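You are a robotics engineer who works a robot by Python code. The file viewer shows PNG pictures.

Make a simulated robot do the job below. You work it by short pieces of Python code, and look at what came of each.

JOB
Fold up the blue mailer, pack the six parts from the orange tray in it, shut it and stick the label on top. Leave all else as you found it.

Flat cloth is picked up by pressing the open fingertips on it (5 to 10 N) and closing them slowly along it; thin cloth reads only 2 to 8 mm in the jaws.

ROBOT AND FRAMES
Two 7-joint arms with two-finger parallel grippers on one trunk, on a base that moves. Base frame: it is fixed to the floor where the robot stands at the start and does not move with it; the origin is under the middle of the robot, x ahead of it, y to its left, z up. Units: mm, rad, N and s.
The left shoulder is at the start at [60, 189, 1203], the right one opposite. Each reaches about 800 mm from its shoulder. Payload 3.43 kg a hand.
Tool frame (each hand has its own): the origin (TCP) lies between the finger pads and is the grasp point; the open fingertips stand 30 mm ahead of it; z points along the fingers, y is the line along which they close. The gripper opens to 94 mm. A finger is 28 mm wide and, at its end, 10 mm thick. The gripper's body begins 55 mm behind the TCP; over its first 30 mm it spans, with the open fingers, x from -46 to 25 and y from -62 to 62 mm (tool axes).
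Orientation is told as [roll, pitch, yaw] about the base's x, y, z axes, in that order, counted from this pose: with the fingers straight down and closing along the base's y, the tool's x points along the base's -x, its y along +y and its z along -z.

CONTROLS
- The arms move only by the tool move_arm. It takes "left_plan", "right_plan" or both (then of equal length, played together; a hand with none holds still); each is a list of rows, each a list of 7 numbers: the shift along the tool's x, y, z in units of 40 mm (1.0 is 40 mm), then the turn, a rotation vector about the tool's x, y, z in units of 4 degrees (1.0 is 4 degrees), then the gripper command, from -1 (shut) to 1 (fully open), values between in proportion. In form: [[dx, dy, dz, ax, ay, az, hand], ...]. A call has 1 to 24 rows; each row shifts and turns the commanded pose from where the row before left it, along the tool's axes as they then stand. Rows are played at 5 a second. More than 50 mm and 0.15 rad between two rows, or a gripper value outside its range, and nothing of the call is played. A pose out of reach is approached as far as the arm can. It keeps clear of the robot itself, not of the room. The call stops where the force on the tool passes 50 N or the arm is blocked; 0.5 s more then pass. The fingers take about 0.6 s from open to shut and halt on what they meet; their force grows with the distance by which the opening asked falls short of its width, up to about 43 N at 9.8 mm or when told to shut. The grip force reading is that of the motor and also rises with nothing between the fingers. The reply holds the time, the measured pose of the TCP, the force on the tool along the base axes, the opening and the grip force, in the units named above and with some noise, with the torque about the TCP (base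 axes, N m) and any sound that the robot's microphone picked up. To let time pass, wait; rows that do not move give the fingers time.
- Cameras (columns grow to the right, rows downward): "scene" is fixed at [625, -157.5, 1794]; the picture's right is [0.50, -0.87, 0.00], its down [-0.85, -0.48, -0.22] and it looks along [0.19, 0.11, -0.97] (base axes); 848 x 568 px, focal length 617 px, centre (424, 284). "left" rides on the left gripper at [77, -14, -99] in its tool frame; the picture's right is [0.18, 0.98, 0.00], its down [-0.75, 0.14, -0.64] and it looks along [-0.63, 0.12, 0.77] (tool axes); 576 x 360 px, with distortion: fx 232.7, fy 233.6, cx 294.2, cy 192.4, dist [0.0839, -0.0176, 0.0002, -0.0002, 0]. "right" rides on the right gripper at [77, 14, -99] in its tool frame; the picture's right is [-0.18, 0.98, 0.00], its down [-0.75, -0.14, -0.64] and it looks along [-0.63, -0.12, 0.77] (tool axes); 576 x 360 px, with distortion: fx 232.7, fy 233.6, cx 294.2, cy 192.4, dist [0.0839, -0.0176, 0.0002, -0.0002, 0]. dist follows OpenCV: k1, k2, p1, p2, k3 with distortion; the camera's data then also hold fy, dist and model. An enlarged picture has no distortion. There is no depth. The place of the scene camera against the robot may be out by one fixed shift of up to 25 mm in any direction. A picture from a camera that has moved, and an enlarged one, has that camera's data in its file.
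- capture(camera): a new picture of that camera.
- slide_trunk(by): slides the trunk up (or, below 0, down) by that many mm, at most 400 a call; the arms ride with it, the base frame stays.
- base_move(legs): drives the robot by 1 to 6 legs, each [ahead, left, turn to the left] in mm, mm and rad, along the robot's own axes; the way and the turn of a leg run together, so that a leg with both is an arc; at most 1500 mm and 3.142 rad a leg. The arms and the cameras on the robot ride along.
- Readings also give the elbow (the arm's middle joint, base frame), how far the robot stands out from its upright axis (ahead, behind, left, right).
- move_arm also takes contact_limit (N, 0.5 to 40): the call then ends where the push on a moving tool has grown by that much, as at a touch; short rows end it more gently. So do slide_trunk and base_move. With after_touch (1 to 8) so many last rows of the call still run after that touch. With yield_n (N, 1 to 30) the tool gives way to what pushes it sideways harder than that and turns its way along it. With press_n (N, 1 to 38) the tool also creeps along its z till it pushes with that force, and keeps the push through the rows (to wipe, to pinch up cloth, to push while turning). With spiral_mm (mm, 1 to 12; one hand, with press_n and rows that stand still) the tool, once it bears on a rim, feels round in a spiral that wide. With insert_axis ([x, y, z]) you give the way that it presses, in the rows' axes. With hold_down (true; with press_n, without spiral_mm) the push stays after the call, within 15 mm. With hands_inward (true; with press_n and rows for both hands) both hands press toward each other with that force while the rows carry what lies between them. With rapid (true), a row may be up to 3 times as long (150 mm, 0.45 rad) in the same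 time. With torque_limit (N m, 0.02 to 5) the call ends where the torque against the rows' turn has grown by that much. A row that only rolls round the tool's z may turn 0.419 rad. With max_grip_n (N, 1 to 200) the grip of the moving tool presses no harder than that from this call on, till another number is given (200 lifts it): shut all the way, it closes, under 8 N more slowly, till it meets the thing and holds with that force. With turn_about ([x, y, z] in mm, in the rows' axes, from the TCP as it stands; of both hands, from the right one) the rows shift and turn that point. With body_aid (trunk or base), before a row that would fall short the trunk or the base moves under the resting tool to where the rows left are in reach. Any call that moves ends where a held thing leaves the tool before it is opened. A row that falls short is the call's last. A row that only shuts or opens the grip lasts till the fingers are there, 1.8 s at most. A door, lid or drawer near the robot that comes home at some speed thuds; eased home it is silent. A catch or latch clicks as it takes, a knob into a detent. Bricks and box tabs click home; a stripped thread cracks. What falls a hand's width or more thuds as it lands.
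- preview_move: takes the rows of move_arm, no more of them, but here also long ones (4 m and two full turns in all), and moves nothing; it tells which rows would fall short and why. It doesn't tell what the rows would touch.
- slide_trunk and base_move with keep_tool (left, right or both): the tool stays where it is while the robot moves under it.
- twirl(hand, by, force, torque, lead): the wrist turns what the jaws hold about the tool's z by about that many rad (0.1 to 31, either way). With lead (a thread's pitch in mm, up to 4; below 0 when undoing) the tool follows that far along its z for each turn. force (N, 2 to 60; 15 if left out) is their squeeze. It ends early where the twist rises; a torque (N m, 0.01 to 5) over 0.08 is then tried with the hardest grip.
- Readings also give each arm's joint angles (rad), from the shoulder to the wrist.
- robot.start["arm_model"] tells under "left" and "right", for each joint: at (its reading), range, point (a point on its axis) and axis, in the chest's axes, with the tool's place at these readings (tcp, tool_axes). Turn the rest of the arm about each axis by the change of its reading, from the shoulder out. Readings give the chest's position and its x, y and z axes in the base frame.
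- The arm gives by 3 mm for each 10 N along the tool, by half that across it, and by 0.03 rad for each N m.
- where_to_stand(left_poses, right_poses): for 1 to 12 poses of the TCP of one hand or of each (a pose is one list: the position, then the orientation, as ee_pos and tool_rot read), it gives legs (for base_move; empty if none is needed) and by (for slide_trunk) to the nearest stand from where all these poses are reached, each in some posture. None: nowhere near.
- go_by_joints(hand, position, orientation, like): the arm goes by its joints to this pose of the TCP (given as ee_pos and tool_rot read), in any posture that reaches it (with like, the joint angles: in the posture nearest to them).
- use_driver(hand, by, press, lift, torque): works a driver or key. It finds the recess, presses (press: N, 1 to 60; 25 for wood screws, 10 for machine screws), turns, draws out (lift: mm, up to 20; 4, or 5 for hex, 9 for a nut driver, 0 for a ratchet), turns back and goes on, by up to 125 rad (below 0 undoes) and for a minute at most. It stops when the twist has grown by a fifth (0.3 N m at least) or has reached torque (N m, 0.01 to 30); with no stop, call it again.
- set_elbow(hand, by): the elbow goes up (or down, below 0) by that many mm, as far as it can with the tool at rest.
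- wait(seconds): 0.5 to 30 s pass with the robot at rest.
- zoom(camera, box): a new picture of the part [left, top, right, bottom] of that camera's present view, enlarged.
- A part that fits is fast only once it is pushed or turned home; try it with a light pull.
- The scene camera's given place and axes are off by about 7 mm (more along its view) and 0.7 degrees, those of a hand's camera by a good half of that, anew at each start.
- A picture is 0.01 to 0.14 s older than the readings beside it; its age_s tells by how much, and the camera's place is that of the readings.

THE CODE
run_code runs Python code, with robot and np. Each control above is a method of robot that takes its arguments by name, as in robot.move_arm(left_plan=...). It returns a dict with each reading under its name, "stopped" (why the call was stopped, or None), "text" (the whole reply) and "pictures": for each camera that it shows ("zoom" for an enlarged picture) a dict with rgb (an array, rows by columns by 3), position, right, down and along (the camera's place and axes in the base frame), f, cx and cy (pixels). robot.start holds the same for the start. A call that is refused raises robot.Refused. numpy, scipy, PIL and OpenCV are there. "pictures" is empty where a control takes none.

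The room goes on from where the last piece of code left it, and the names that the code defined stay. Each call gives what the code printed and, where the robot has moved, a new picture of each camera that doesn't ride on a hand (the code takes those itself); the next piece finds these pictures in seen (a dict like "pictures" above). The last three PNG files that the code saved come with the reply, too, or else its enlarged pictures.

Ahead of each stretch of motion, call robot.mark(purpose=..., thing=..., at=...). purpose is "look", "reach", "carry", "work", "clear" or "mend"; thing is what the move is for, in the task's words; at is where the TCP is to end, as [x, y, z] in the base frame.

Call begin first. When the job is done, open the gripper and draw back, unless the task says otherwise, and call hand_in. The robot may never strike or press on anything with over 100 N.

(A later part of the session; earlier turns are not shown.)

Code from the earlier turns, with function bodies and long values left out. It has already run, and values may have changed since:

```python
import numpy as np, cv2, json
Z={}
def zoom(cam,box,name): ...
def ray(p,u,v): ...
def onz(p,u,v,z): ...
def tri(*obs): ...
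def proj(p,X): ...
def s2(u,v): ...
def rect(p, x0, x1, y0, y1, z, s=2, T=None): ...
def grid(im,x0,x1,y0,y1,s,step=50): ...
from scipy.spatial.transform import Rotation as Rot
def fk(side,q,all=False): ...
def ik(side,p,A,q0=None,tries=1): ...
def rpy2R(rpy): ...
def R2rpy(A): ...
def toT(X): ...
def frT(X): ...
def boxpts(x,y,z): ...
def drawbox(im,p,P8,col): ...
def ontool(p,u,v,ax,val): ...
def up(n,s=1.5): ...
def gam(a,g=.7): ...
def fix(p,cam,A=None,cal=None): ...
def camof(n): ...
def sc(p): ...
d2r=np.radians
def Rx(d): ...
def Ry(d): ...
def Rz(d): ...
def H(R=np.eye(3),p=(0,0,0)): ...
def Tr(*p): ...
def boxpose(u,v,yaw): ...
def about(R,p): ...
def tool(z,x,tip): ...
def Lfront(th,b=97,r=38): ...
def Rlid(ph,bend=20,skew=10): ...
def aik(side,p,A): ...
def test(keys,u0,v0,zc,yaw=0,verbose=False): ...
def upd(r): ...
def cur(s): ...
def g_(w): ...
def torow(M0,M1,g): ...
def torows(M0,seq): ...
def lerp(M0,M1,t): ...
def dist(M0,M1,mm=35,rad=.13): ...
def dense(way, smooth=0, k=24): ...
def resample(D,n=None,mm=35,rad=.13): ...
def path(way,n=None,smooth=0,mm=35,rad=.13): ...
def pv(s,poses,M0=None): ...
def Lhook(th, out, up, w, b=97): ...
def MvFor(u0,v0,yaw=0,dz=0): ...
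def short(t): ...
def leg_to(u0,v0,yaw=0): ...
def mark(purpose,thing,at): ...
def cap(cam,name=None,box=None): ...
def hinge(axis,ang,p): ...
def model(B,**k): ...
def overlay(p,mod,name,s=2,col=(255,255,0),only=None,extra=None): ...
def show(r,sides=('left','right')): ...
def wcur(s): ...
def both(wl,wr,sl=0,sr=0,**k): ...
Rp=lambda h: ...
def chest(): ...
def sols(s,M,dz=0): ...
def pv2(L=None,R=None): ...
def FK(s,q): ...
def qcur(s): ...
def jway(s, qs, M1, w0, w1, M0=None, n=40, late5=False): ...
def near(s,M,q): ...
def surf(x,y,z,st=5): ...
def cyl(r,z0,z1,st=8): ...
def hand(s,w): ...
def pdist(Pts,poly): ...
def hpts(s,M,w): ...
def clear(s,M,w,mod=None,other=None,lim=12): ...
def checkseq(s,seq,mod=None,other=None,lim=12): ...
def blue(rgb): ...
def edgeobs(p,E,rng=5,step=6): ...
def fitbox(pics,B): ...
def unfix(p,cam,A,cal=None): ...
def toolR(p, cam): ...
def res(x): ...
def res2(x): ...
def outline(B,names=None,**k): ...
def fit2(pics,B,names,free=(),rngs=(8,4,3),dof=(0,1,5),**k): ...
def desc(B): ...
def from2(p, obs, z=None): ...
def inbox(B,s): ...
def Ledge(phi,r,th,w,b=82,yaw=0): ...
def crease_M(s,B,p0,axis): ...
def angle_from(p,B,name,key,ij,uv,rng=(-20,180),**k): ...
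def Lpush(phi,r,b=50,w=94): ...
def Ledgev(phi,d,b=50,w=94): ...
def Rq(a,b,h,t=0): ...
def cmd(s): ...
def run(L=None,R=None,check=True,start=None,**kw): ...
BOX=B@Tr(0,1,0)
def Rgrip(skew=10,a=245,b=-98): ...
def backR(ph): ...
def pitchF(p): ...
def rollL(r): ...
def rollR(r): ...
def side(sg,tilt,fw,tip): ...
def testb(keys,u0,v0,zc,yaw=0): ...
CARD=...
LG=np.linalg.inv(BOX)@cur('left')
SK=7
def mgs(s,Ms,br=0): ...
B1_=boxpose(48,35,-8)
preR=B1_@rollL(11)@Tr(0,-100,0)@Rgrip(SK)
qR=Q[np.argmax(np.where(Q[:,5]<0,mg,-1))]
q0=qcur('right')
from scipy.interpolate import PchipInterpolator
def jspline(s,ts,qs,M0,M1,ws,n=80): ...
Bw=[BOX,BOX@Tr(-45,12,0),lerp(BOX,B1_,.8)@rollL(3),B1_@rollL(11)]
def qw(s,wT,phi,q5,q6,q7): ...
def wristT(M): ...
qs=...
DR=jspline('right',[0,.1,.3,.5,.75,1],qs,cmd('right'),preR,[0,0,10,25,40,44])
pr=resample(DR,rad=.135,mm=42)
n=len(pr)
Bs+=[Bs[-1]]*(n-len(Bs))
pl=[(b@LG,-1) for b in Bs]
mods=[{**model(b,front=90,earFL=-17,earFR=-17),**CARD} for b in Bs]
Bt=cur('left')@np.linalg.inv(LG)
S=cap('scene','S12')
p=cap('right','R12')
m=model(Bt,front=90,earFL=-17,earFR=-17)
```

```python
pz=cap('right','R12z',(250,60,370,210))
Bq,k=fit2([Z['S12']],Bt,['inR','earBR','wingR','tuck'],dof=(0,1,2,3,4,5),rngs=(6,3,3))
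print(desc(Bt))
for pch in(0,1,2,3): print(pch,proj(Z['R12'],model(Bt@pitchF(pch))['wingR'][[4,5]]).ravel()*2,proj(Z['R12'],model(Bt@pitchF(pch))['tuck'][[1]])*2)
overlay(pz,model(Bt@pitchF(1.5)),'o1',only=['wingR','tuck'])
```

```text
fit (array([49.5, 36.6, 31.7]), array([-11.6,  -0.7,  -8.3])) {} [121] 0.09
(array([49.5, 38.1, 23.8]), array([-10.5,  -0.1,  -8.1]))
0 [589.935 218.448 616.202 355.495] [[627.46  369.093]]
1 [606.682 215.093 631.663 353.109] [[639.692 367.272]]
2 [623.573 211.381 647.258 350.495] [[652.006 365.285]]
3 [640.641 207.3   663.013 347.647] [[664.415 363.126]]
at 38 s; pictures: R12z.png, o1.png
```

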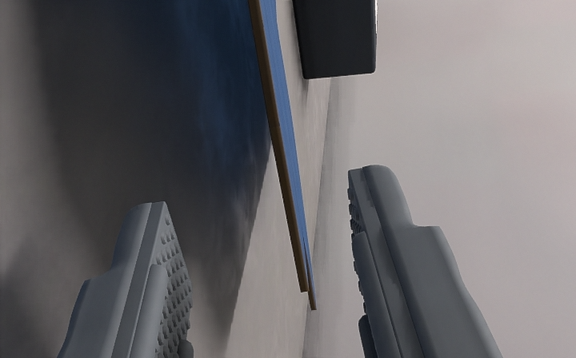

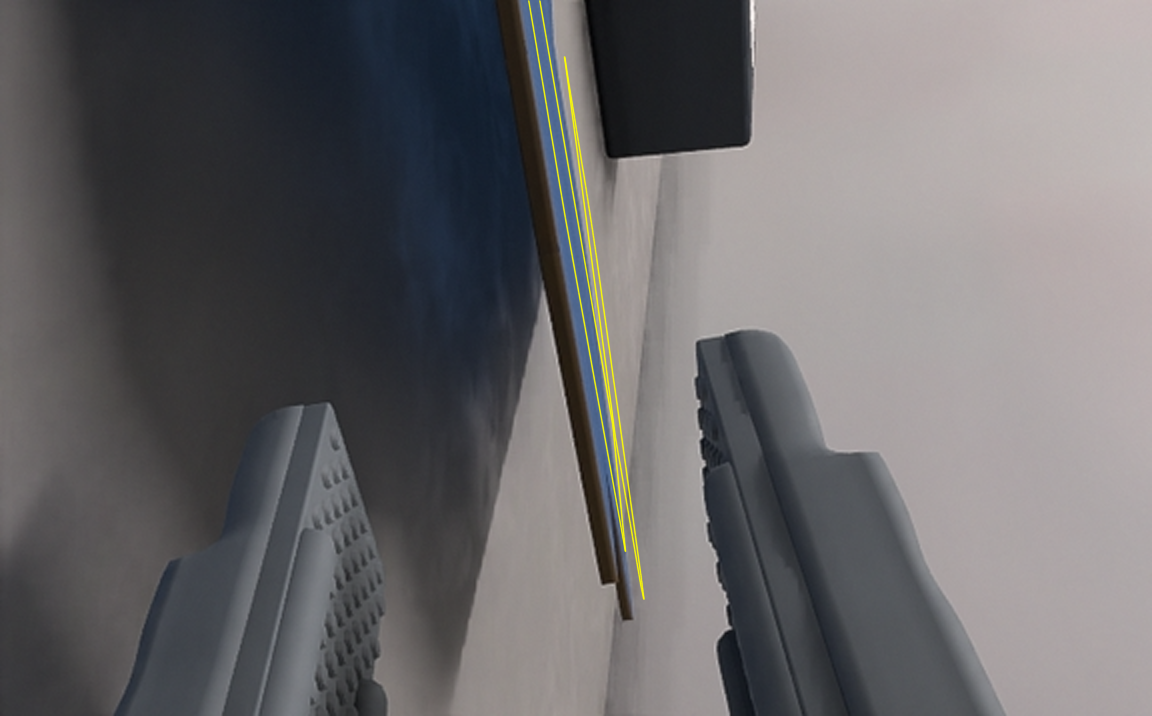

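```python
RG=Rgrip(SK,245,-102)
Bl=Bt@pitchF(1.0)
g1=Bl@RG
pr=path([(cur('right'),43),(Bl@Tr(0,-70,0)@RG,40),(g1,28)],mm=22)+[(g1,g_(10)),(g1,-1),(g1,-1)]
checkseq('right',pr[-4:-3],{k:v for k,v in model(Bl).items()},lim=10)
mark('reach','blue mailer lid',g1)
r=run(R=pr); show(r,['left'])
p=cap('right','R13')
```

```text
right 0 {'body/wingR': 6.8, 'cam/earBR': 7.3}
t 40.2 stopped None ["right joints allow a turn about the tool's z of: [0.873, -5.411]"]
right T [ 270.  -121.4   56.1] err [-0.3  1.5  0.8] 0.3deg F [ 0.4 -0.  -0.1] M [-0.02 -0.03 -0.02] w 6.2 43.0 q [-0.09  1.45  0.35  0.72 -1.38 -1.22  2.14]
t 40.2 stopped None ["right joints allow a turn about the tool's z of: [0.873, -5.411]"]
left T [-20.7 123.4  66.1] err [1.2 0.9 0.1] 0.4deg F [-0.2 -0.3  2.2] M [ 0.27 -0.1  -0.06] w 6.8 43.7 q [ 0.5   0.23  0.98  1.7   0.43  0.37 -2.63]
at 40 s; pictures: scene, R13.png
```

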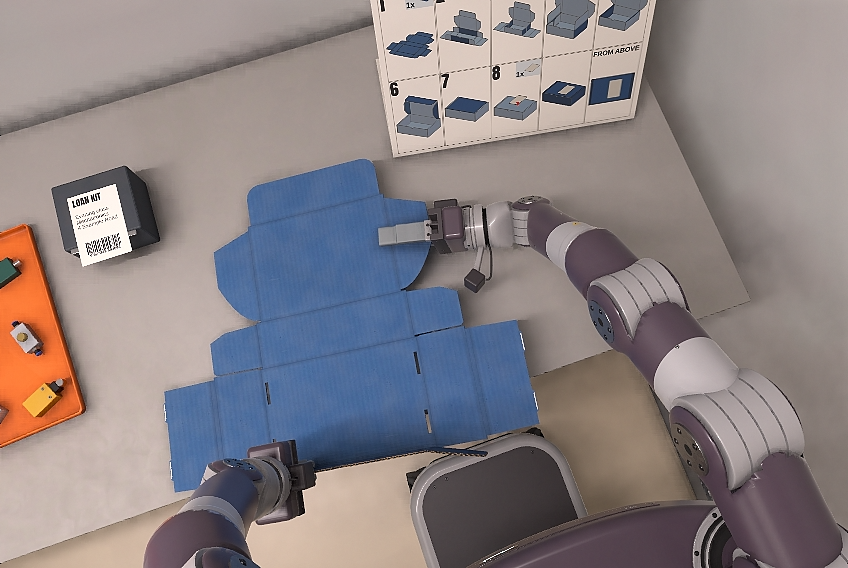

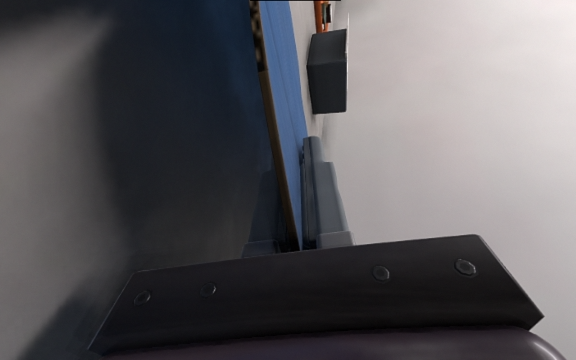

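```python
S=cap('scene','S13')
Bq,k=fit2([S],Bl,['inR','earBR','tuck'],dof=(0,1,5),rngs=(5,3,3)); print(desc(Bl))
RG=np.linalg.inv(Bl)@cur('right'); print(RG.round(2))
B1_=boxpose(50,38,-8.1)
pl=[];pr=[]
Bend=B1_@pitchF(11)
for t in np.linspace(0,1,5)[1:]:
    Bf=lerp(Bt,B1_,t); pl.append((Bf@LG,-1)); pr.append((Bf@pitchF(1+10*t)@RG,-1))
def Lfloor(h,a=-52,b=66): return tool((0,0,-1),(0,1,0),(a,b,h))
pl2=[(B1_@Lfloor(26,-80),g_(40)),(B1_@Lfloor(26,-72),g_(80)),(B1_@Lfloor(25,-60),1),(B1_@Lfloor(20),1),(B1_@Lfloor(14),1),(B1_@Lfloor(8),1),(B1_@Lfloor(2.5),1),(B1_@Lfloor(0),1)]
pr2=[(B1_@pitchF(11)@RG,-1)]*3+[(B1_@pitchF(11*(1-t))@backR(22*t)@RG,-1) for t in(.1,.4,.7,1,1)]
checkseq('right',pr+pr2,CARD,lim=12)
print(pv2(pl+pl2,pr+pr2))
```

```text
fit (array([51.4, 36.2, 25.6]), array([-10.5,  -1.2,  -8.3])) {} [99] 0.43
(array([49.6, 38.3, 25.2]), array([-10.5,  -1.1,  -7.9]))
[[  -0.99   -0.      0.12  240.83]
 [   0.12   -0.      0.99 -130.52]
 [  -0.      1.      0.      2.39]
 [   0.      0.      0.      1.  ]]
right 3 {'body/table': 10.2}
right 4 {'body/table': 10.2}
right 5 {'body/table': 10.2}
right 6 {'body/table': 10.2}
right 7 {'body/table': 9.6}
right 8 {'body/table': 7.8, 'wrist/table': 10.5}
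right 9 {'body/table': 6.1, 'wrist/table': 8.1}
right 10 {'body/table': 4.2, 'wrist/table': 5.5}
right 11 {'body/table': 4.2, 'wrist/table': 5.5}
every row is in reach
at 40 s; pictures: scene, S13.png
```

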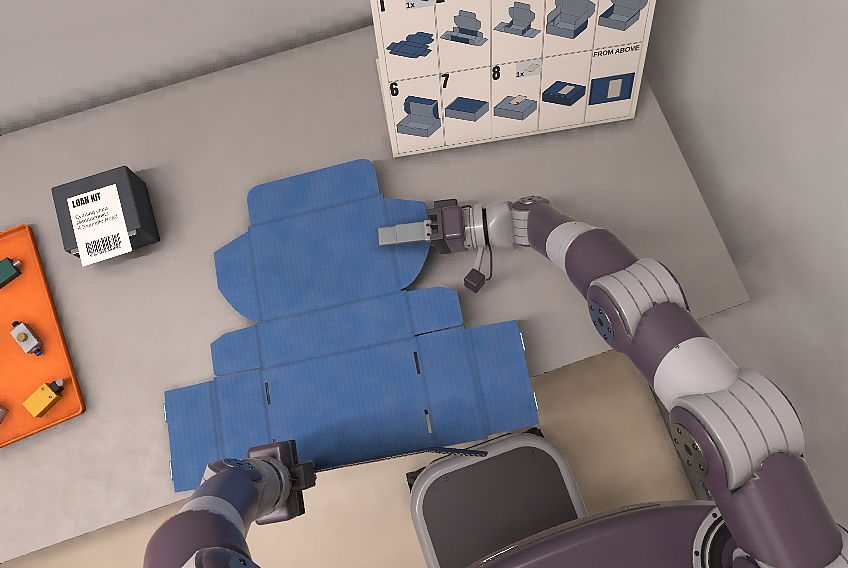

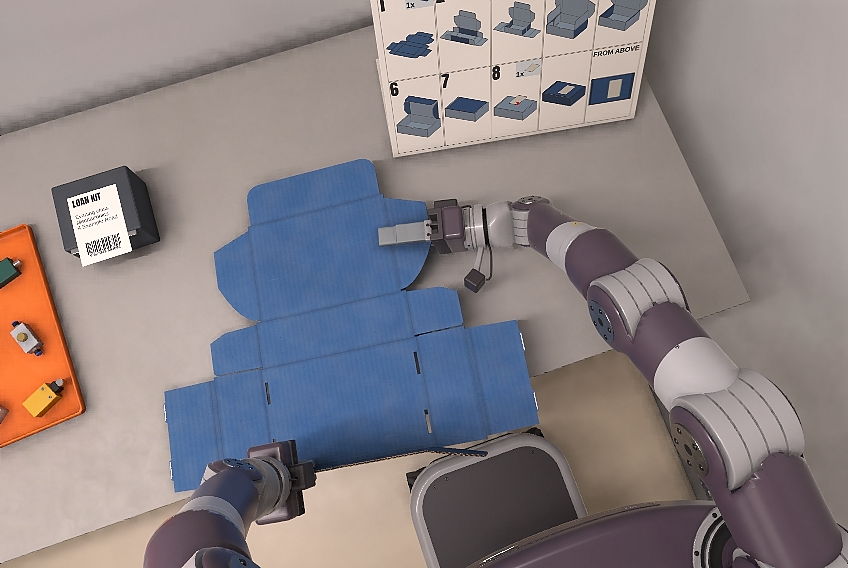

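```python
RG=np.linalg.inv(Bl@Tr(1,-1,0))@cur('right')
pl=[];pr=[]
for t in np.linspace(0,1,5)[1:]:
    Bf=lerp(Bt,B1_,t); pl.append((Bf@LG,-1)); pr.append((Bf@pitchF(1+13*t)@Tr(1,-1,0)@RG,-1))
B2=B1_@Tr(1,-1,0)
pl2=[(B1_@Lfloor(27,-80),g_(40)),(B1_@Lfloor(30,-72),g_(80)),(B1_@Lfloor(31,-60),1),(B1_@Lfloor(24),1),(B1_@Lfloor(17),1),(B1_@Lfloor(10),1),(B1_@Lfloor(3),1),(B1_@Lfloor(0),1)]
pr2=[(B2@pitchF(14)@RG,-1)]*3+[(B2@pitchF(14*(1-t))@backR(30*t)@RG,-1) for t in(.1,.4,.7,1,1)]
checkseq('right',pr+pr2,CARD,lim=18)
mark('work','blue mailer back wall',pr2[-1][0])
r=run(pl+pl2,pr+pr2)
S=cap('scene','S14'); overlay(S,model(B2,front=78,back=30,earFL=-17,earFR=-20),'o1',s=1.4); p=cap('left','L14'); overlay(p,model(B2,front=78,back=30,earFL=-17,earFR=-20),'o2')
```

```text
right 10 {'cam/table': 17.1}
right 11 {'cam/table': 17.1}
t 43.0 stopped None ["left joints allow a turn about the tool's z of: [0.873, -6.283]", "right joints allow a turn about the tool's z of: [1.396, -4.712]"]
left T [  9.2 110.5  33.2] err [ 1.4 -0.1  3.2] 0.9deg F [-2.   1.6 10. ] M [-0.19 -0.43  0.07] w 93.4 0.0 q [ 0.32  0.44  0.83  1.76  0.1   0.1  -2.14]
right T [ 248.9 -123.2   79.8] err [ 0.3 -1.1 -1.1] 0.8deg F [ 1.7 -2.1 -2.4] M [-0.05 -0.22 -0.13] w 6.2 42.9 q [-0.08  1.45  0.47  0.65 -1.26 -1.44  1.58]
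at 43 s; pictures: scene, o1.png, L14.png, o2.png
```

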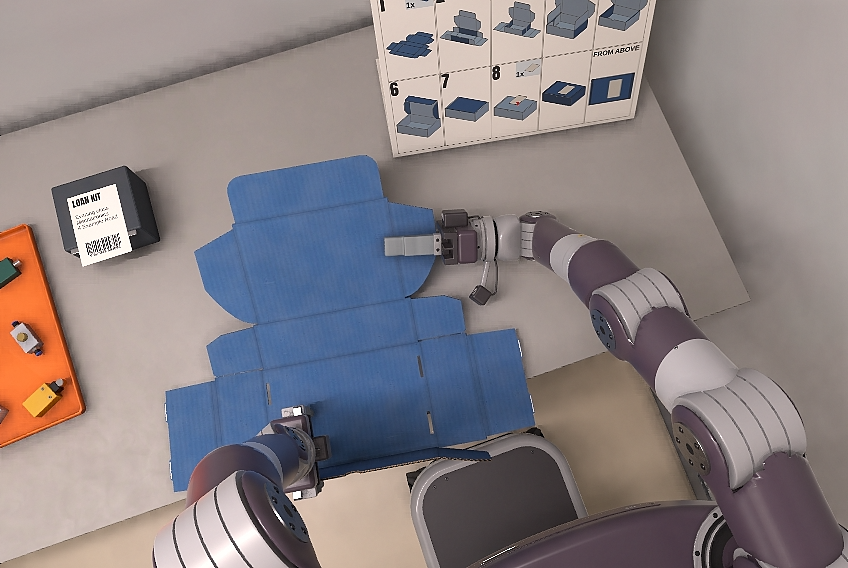

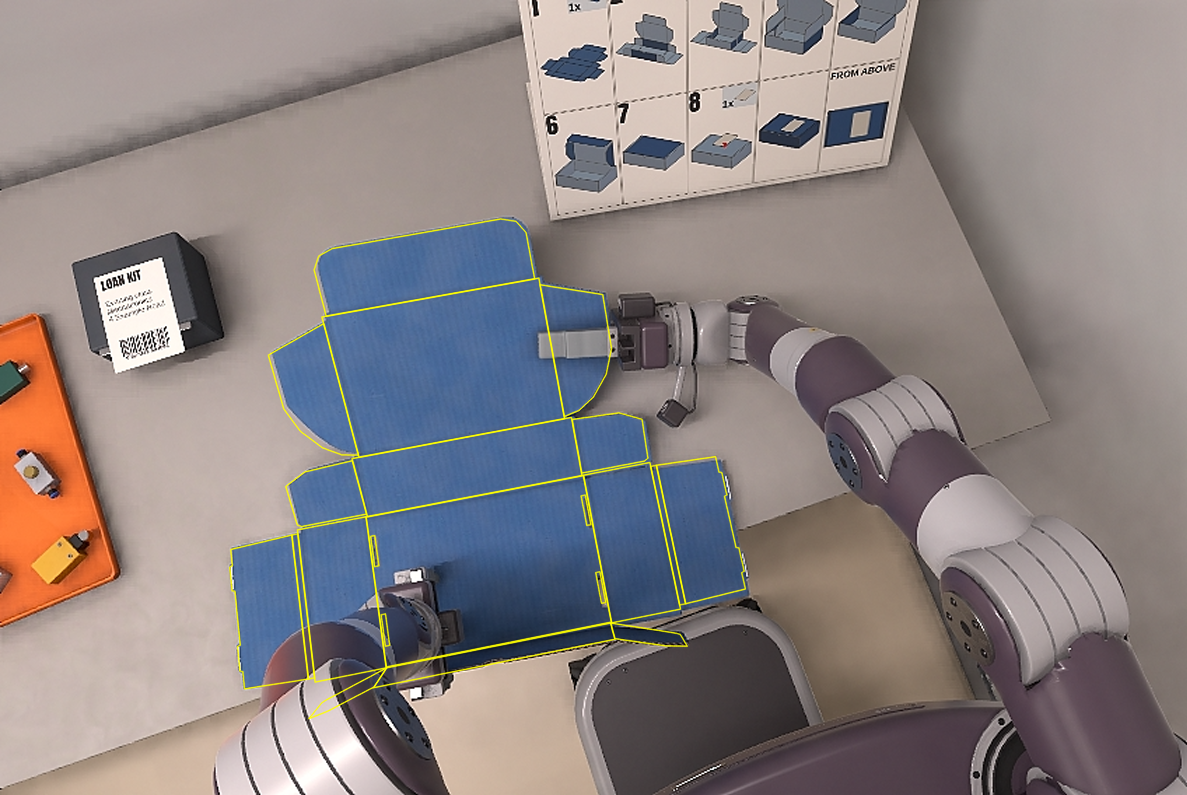

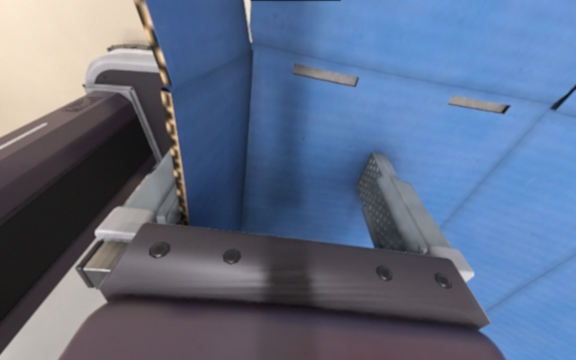

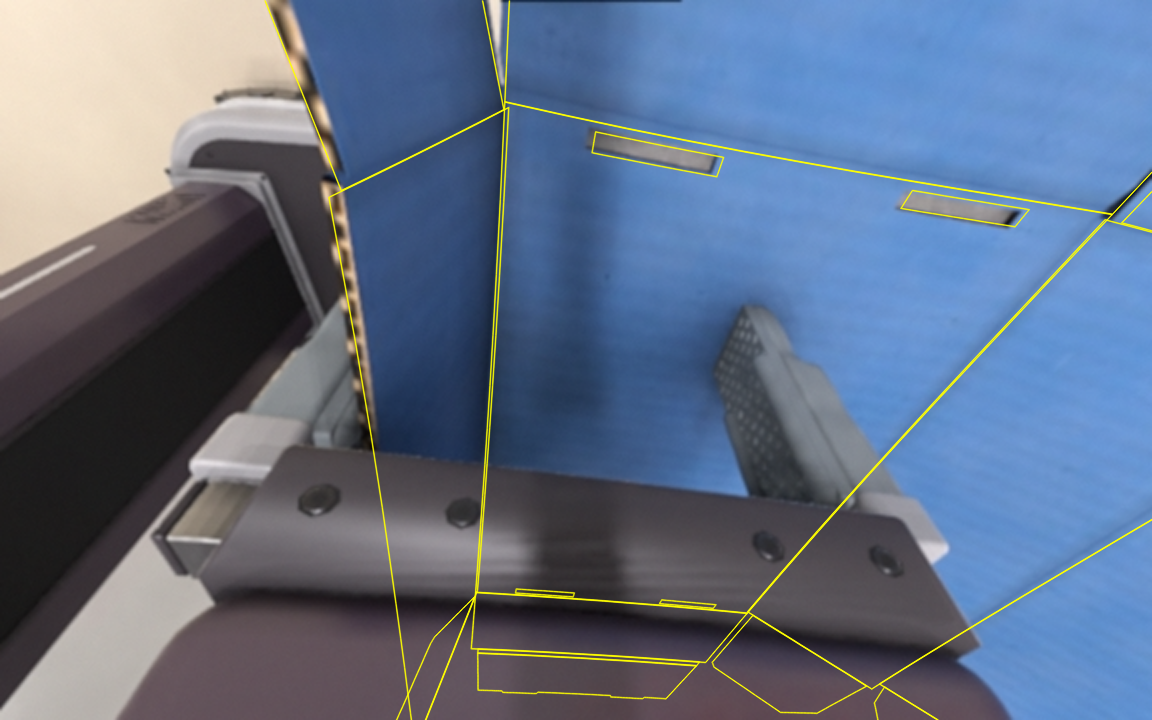

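```python
pr=[(B2@backR(a)@RG,-1) for a in(33,40,48,56,64,72,80,88,95,101,101)]
pl=[(B1_@Lfloor(-3),1)]*len(pr)
for a in(88,101): print(a,clear('left',cur('left'),94,{k:v for k,v in model(B2,back=a).items() if k in('lid','tuck','back','wingL')},lim=30))
mark('work','blue mailer back wall',pr[-1][0])
r=run(pl,pr,start=['left'])
S=cap('scene','S15'); overlay(S,model(B2,front=78,back=101,earFL=-17,earFR=-20),'o1',s=1.4); p=cap('left','L15'); overlay(p,model(B2,front=78,back=101,earFL=-17,earFR=-20),'o2')
```

```text
88 {'f+/table': 3.7}
101 {'f+/table': 3.7}
t 45.5 stopped None ["left joints allow a turn about the tool's z of: [0.873, -6.283]", "right joints allow a turn about the tool's z of: [3.142, -3.142]"]
left T [  9.3 109.6  30.5] err [ 1.5 -1.1  3.5] 0.9deg F [-3.   0.1 13.1] M [-0.06 -0.65 -0.04] w 93.3 0.1 q [ 0.32  0.44  0.84  1.75  0.11  0.1  -2.15]
right T [ 83.3 -99.7 157.8] err [-0.2 -1.1  2.2] 0.4deg F [ 2.1 -2.9 -3.4] M [-0.46 -0.03 -0.14] w 6.2 43.1 q [-0.17  0.67  1.19  1.05 -1.26 -1.62  0.02]
at 46 s; pictures: scene, o1.png, L15.png, o2.png
```

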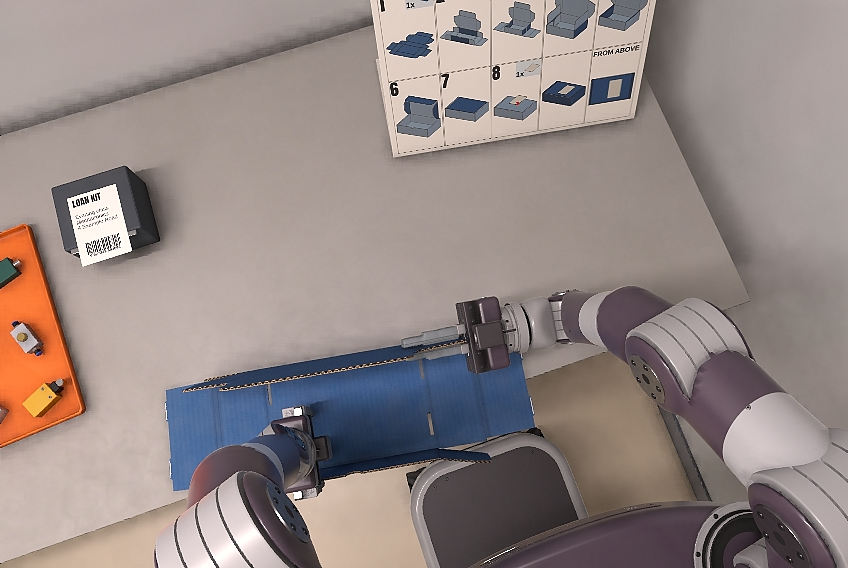

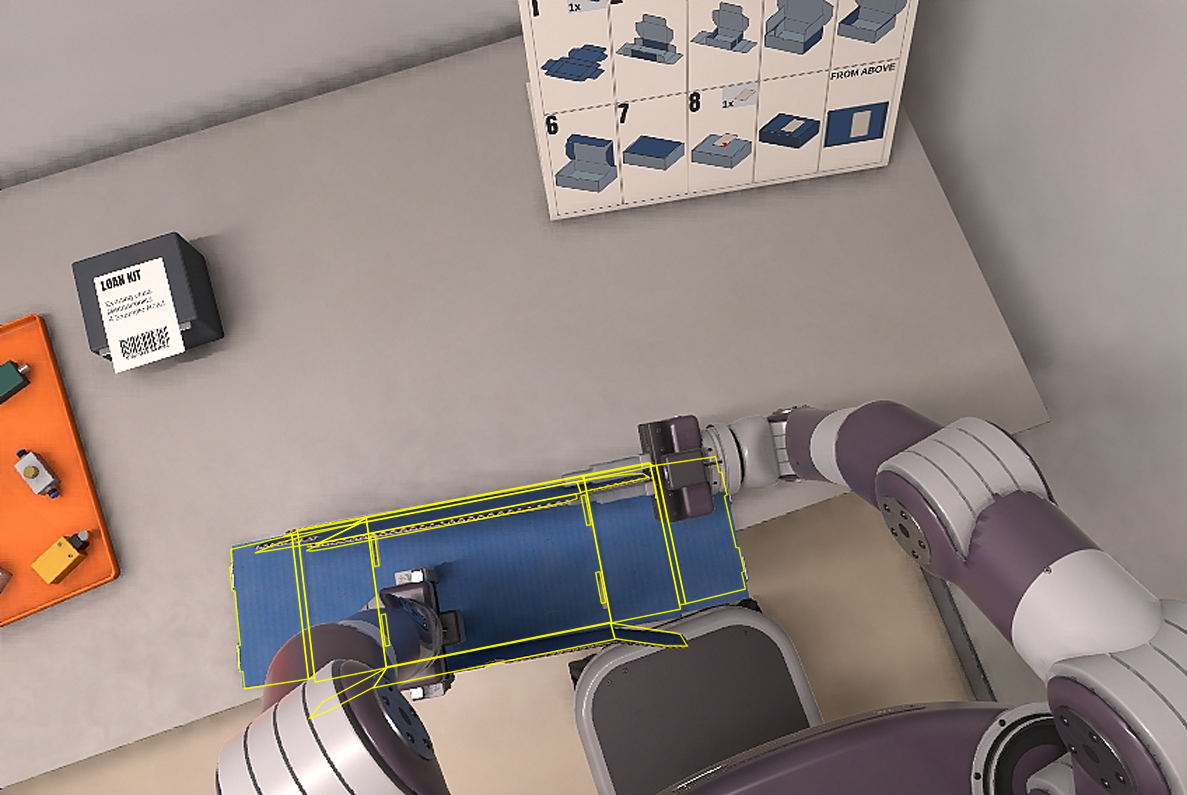

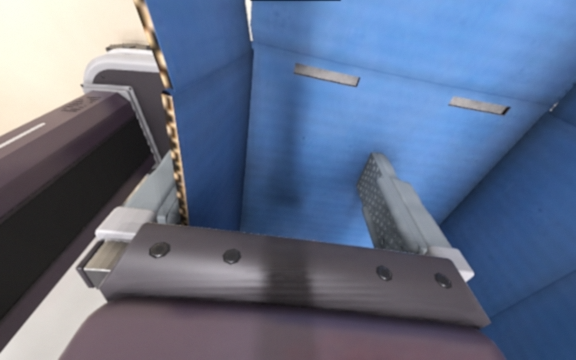

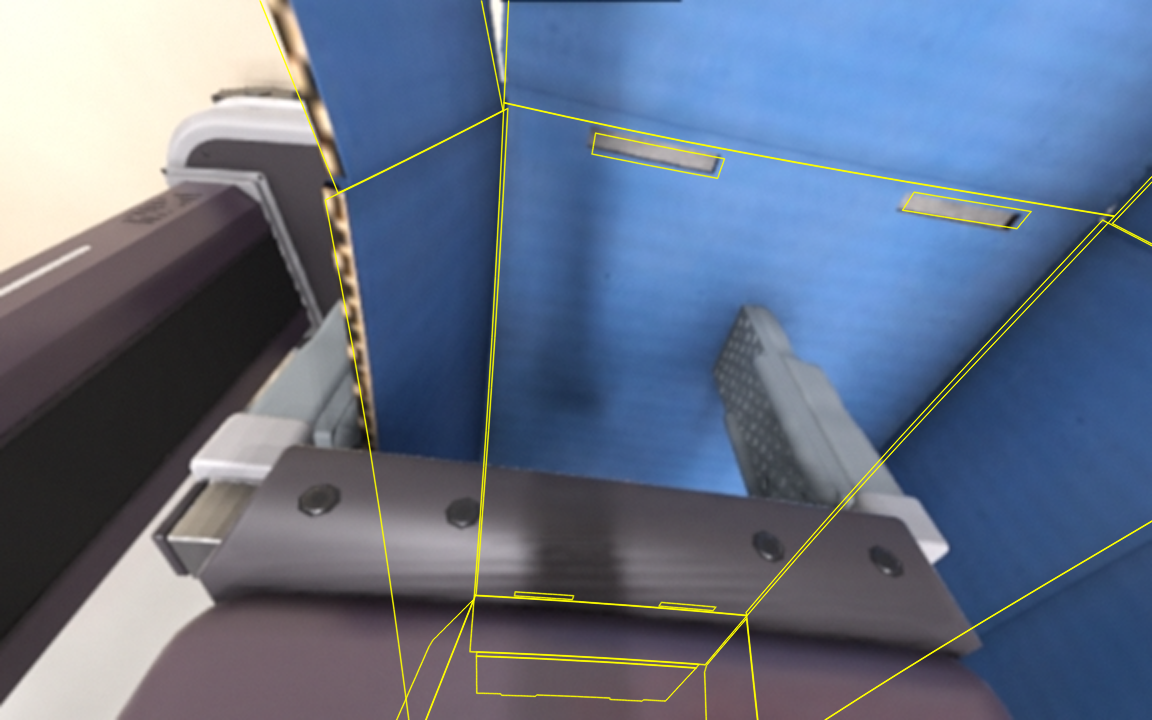

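```python
def sideY(tilt,fw,tip):   # left hand, camera to the left
    return tool((np.tan(d2r(fw)),-np.tan(d2r(tilt)),-1),(0,1,0),tip)
for u,v,yw in((90,-115,5),(90,-140,3),(95,-100,8),(90,-130,6)):
    Bq=boxpose(u,v,yw)
    print((u,v,yw),mgs('right',[Bq@M@RG for M in[backR(86),rollR(6)@backR(86)]],-1),mgs('left',[Bq@M for M in[sideY(28,3,(105,188,35)),sideY(0,12,(53,70,35)),sideY(0,10,(-130,180,35)),side(1,35,10,(-5,258,8)),side(1,25,10,(-5,140,125)),side(1,0,0,(0,121,30))]],1))
B3=boxpose(90,-130,5.5); dB=np.linalg.inv(B1_)@B2
pl=[];pr=[]
ts=np.linspace(0,1,9)[1:]; ts=3*ts**2-2*ts**3
for t in ts:
    Bf=lerp(B1_,B3,t); pl.append((Bf@Lfloor(-3),1)); pr.append((Bf@dB@Tr(0,0,-2.5*t)@backR(101-14*min(1,1.5*t))@RG,-1))
pr.append((B3@dB@Tr(0,0,-5)@backR(87)@RG,-1)); pl.append(pl[-1])
checkseq('right',pr,CARD,lim=25)
print(pv2(pl,pr))
```

```text
(90, -115, 5) [0.21, 0.1] [0.18, 0.84, -1, 0.23, 0.44, 0.69]
(90, -140, 3) [0.2, 0.09] [0.19, 0.82, -1, 0.25, 0.45, 0.69]
(95, -100, 8) [0.19, 0.09] [0.2, 0.83, -1, 0.24, 0.44, 0.7]
(90, -130, 6) [0.18, 0.07] [0.23, 0.83, -1, 0.26, 0.46, 0.7]
every row is in reach
at 46 s; pictures: scene
```

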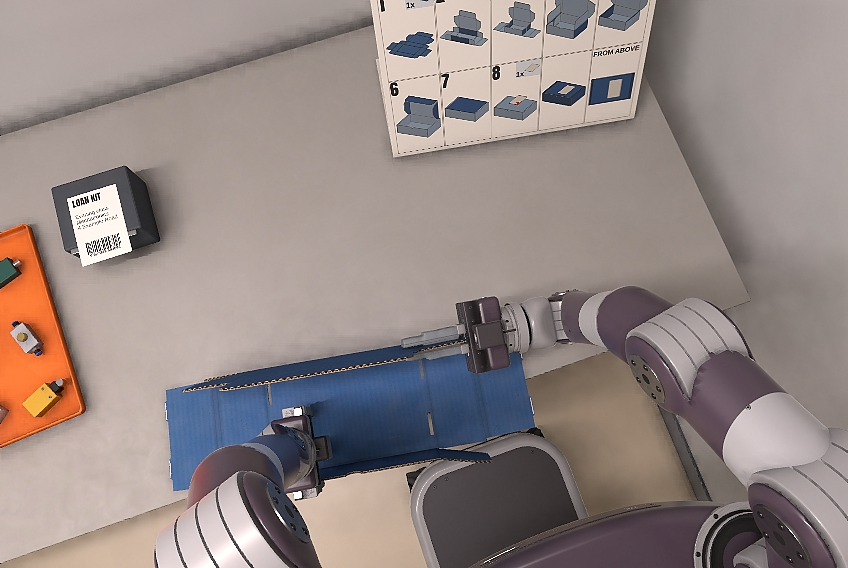

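```python
B3=boxpose(100,-125,4)
print(mgs('right',[B3@M@RG for M in[backR(86),rollR(6)@backR(86)]],-1),mgs('left',[B3@M for M in[sideY(28,3,(105,188,35)),sideY(0,12,(53,70,35)),sideY(0,-8,(-130,180,35)),side(1,35,10,(-5,258,8)),side(1,25,10,(-5,140,125)),side(1,0,0,(0,121,30))]],1))
pl=[];pr=[]
for t in ts:
    Bf=lerp(B1_,B3,t); pl.append((Bf@Lfloor(-3),1)); pr.append((Bf@dB@Tr(0,0,-2.5*t)@backR(101-14*min(1,1.5*t))@RG,-1))
pr.append((B3@dB@Tr(0,0,-5)@backR(87)@RG,-1)); pl.append(pl[-1])
mark('carry','blue mailer',pr[-1][0])
r=run(pl,pr,start='last')
BOX=B3@dB
S=cap('scene','S16'); K=dict(front=78,back=87,earFL=-17,earFR=-20); overlay(S,model(BOX,**K),'o1',s=1.4); p=cap('left','L16'); overlay(p,model(BOX,**K),'o2')
```

```text
[0.2, 0.09] [0.16, 0.81, 0.64, 0.22, 0.43, 0.67]
t 47.2 stopped stopped in row 7 (left hand): the force on the tool passed its limit at 67 N (the readings are from after the stop); the commanded pose is now the measured one ["left joints allow a turn about the tool's z of: [4.363, -6.283]", "right joints allow a turn about the tool's z of: [2.443, -3.84]", 'stops so far: 1, the hardest at 67 N', 'stopped in row 7 (left hand): the force on the tool passed its limit at 67 N (the readings are from after the stop); the commanded pose is now the measured one']
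left T [32.7 -4.1 31.3] err [-10.8  58.7   4.3] 3.8deg F [ 0.2 -0.1 -0.3] M [-0.03 -0.07  0.03] w 93.5 0.5 q [-0.07  0.48  0.77  1.78 -0.02  0.08 -1.48]
right T [ 172.4 -203.1  158.5] err [-27.1  45.8   5. ] 3.4deg F [ 1.4 -0.6 -0.7] M [-0.18  0.11  0.  ] w 6.2 43.1 q [ 0.11  1.04  0.81  0.76 -1.6  -1.74  0.59]
at 47 s; hardest force stop 67 N; pictures: scene, o1.png, L16.png, o2.png
```

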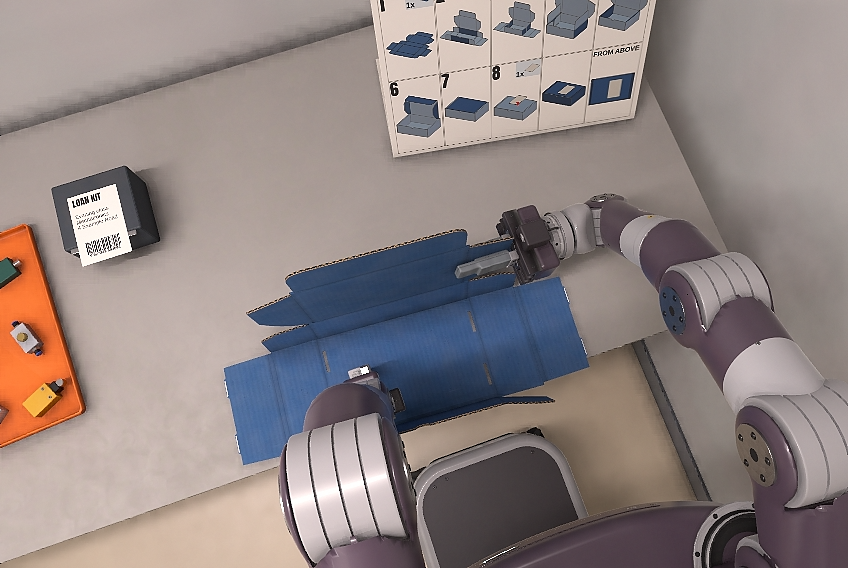

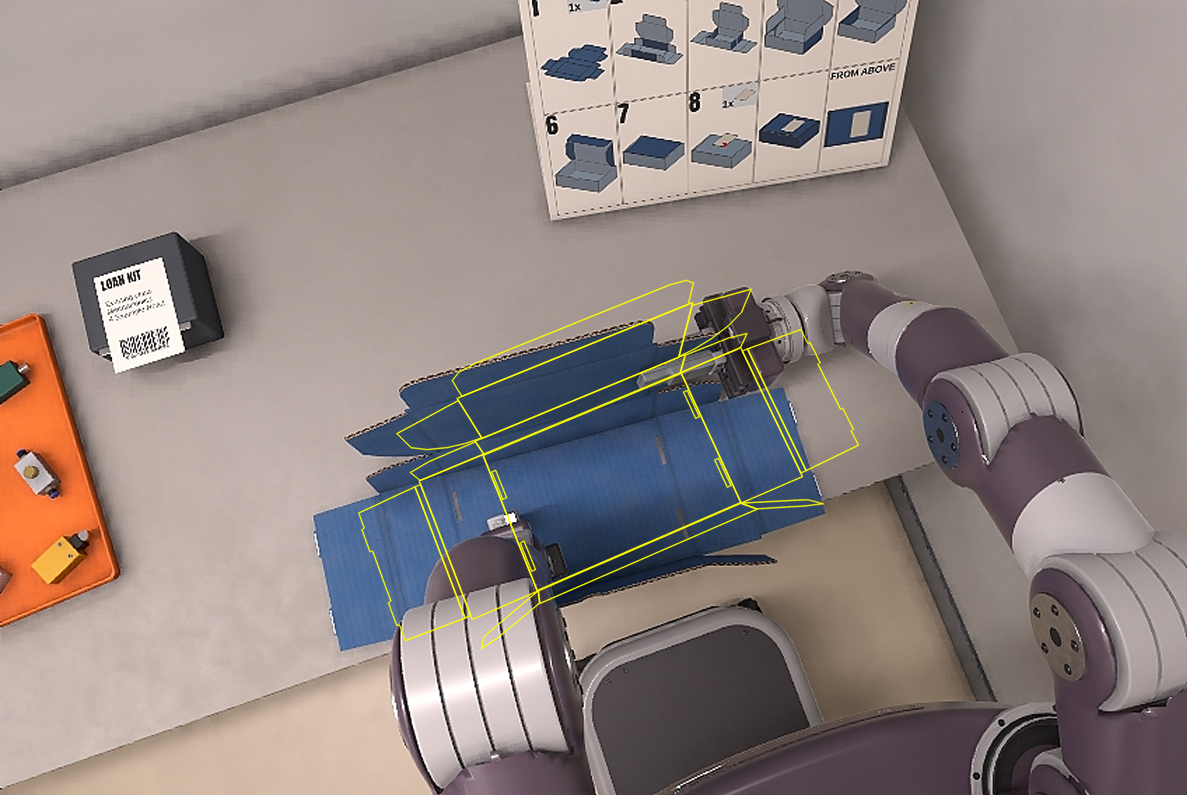

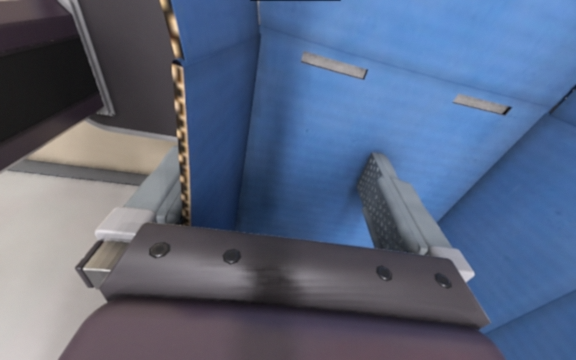

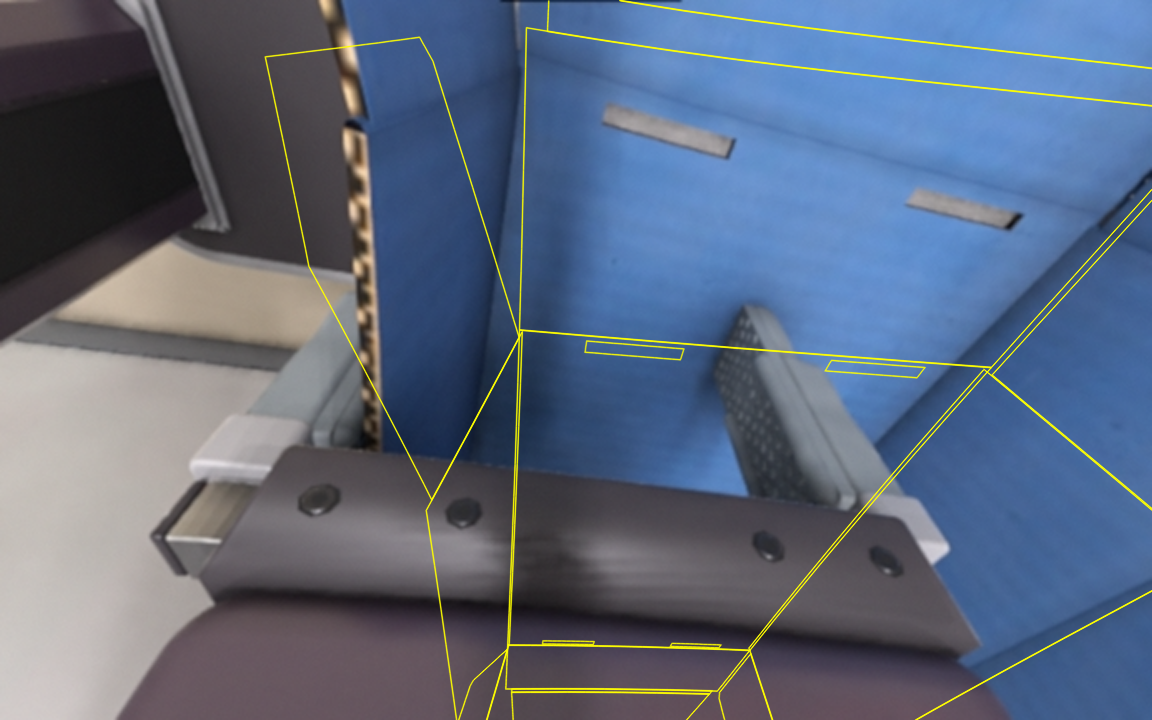

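```python
S=Z['S16']
B=from2(S,[((224,368),(75,275.7)),((243,464),(-75,275.7)),((561,277),(75,-275.7)),((588,368),(-75,-275.7))])
B,k=fit2([S],B,['in'],rngs=(5,3))
Bl=cur('right')@np.linalg.inv(RG); N=np.linalg.inv(B)@Bl
print('lid frame in box',N.round(2)); Ldp=(N@[153.5,0,1.3,1])[:3]; print('lid crease',Ldp,np.hypot(Ldp[0]-82.5,Ldp[2]-1.3),np.degrees(np.arctan2(Ldp[2]-1.3,Ldp[0]-82.5)),'lid',np.degrees(np.arctan2(N[2,0],N[0,0])))
print(clear('left',cur('left'),94,None,lim=15), (inbox(B,'left')@[0,47,30,1])[:3])
ba=np.degrees(np.arctan2(Ldp[2]-1.3,Ldp[0]-82.5)); la=np.degrees(np.arctan2(N[2,0],N[0,0]))-ba
K=dict(front=78,back=ba,lid=la,earFL=-17,earFR=-20); overlay(S,model(B,**K),'o1',s=1.4); overlay(Z['L16'],model(B,**K),'o2')
```

```text
fit (array([ 77.9, -68.3,   0. ]), array([ 0. ,  0. , -3.5])) {} [71] 0.5
lid frame in box [[  0.06  -0.07  -1.    81.82]
 [ -0.01   1.    -0.07   1.95]
 [  1.     0.01   0.06 -79.81]
 [  0.     0.     0.     1.  ]]
lid crease [89.247  0.96  73.516] 72.53036261120408 84.66253510095156 lid 86.74316373988945
{'f+/table': 2.8, 'f-/table': 13.2} [-1.265 64.735  2.791]
at 47 s; pictures: o1.png, o2.png
```

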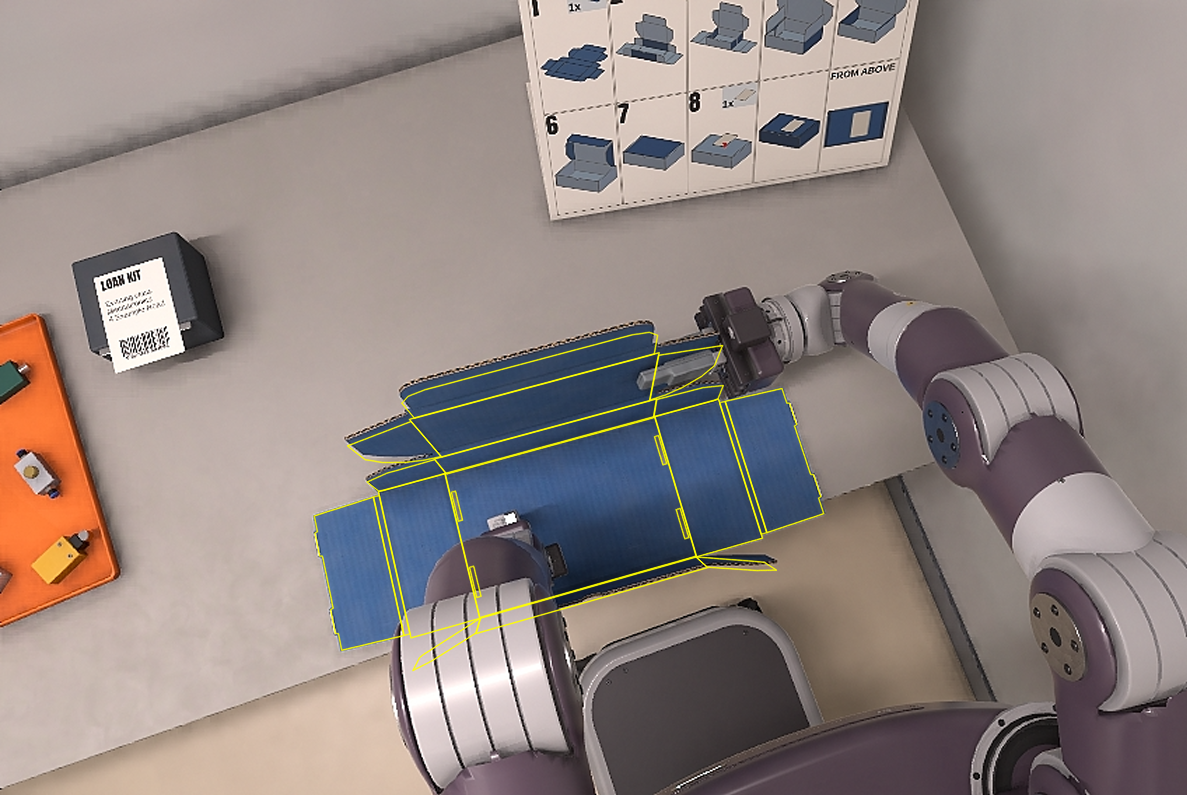

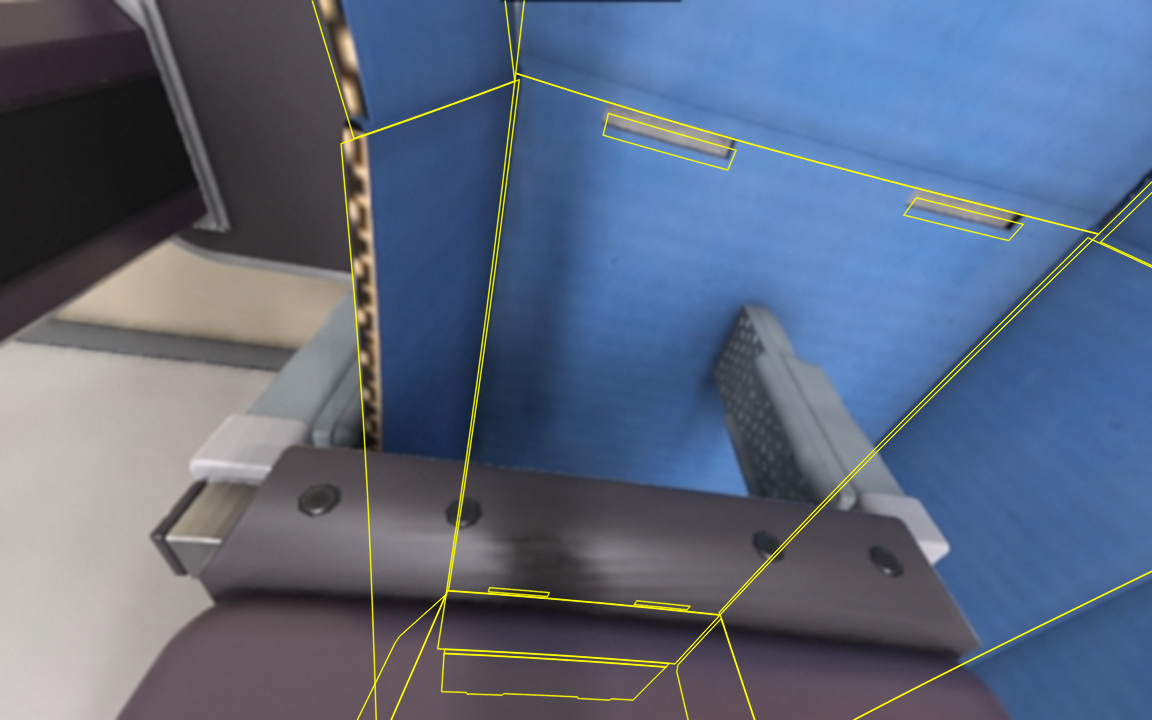

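```python
BOX=B; RG2=np.linalg.inv(BOX)@cur('right'); L0=cur('left')
B3=boxpose(97,-125,4)
n=11; pr=[]
for i in range(1,n+1):
    t=np.clip((i-3)/6,0,1); t=3*t*t-2*t**3
    pr.append((lerp(BOX,B3,t)@Tr(0,0,-1.5*t-(3.5 if i>=10 else 0))@RG2,-1))
preF=B3@sideY(0,-8,(-140,178,78))
pl=[(Tr(0,0,30)@L0,1),(Tr(0,0,62)@L0,1),(Tr(0,0,84)@L0,1)]
pl+=path([(pl[-1][0],94),(Tr(0,0,6)@lerp(pl[-1][0],preF,.5),30),(preF,0)],n-3)
mods=[{**model(M@np.linalg.inv(RG2),**K),**CARD} for M,g in pr]
checkseq('left',pl,mods,lim=12); checkseq('right',pr,CARD,lim=25); print(pv2(pl,pr))
```

```text
left 0 {'f-/front': 0.0}
left 1 {'f-/front': 0.0}
every row is in reach
at 47 s; pictures: scene
```

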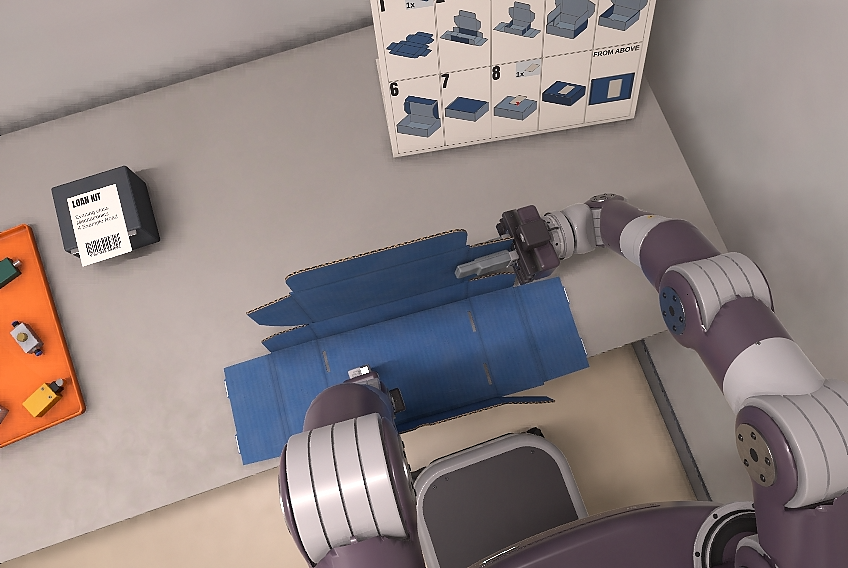

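```python
da=BOX[:3,0]
for i in range(3): pl[i]=(Tr(*(-da*8))@pl[i][0],1)
mark('mend','blue mailer',pr[-1][0])
r=run(pl,pr)
def boxfit(B,S=None,names=('in',)):
    S=cap('scene','S') if S is None else S
    B,k=fit2([S],B,list(names),rngs=(8,4,3)); return B
def lidstate(B):
    N=np.linalg.inv(B)@cur('right')@np.linalg.inv(RG); Ldp=(N@[153.5,-115,1.3,1])[:3]
    ba=np.degrees(np.arctan2(Ldp[2]-1.3,Ldp[0]-82.5)); la=np.degrees(np.arctan2(N[2,0],N[0,0]))
    print('back',round(ba,1),'len',round(np.hypot(Ldp[0]-82.5,Ldp[2]-1.3),1),'lid',round(la,1),'yaw',round(np.degrees(np.arctan2(-N[0,1],N[1,1])),1)); return ba,la-ba
BOX=boxfit(B3); ba,la=lidstate(BOX); K.update(back=ba,lid=la)
overlay(Z['S'],model(BOX,**K),'o1',s=1.4); p=cap('left','L17'); overlay(p,model(BOX,**K),'o2')
```

```text
t 50.5 stopped None ["left joints allow a turn about the tool's z of: [1.396, -4.538]", "right joints allow a turn about the tool's z of: [2.269, -4.014]", 'stops so far: 1, the hardest at 67 N']
left T [-50.1  45.7 108.6] err [0.8 2.6 0.9] 0.5deg F [ 0.5 -0.3 -0.9] M [0.   0.01 0.02] w 0.0 29.4 q [ 0.11  0.18  0.72  2.08 -0.01  0.31 -1.61]
right T [ 208.6 -243.8  156.9] err [0.3 2.5 3.4] 0.6deg F [ 1.5  1.5 12.2] M [ 0.06  0.23 -0.12] w 6.2 43.3 q [ 0.17  1.39  0.48  0.49 -1.68 -1.88  0.85]
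fit (array([  94.4, -119.2,    0. ]), array([0. , 0. , 1.8])) {} [62] 0.6
back 72.2 len 73.1 lid 86.7 yaw 6.0
at 51 s; pictures: scene, o1.png, L17.png, o2.png
```

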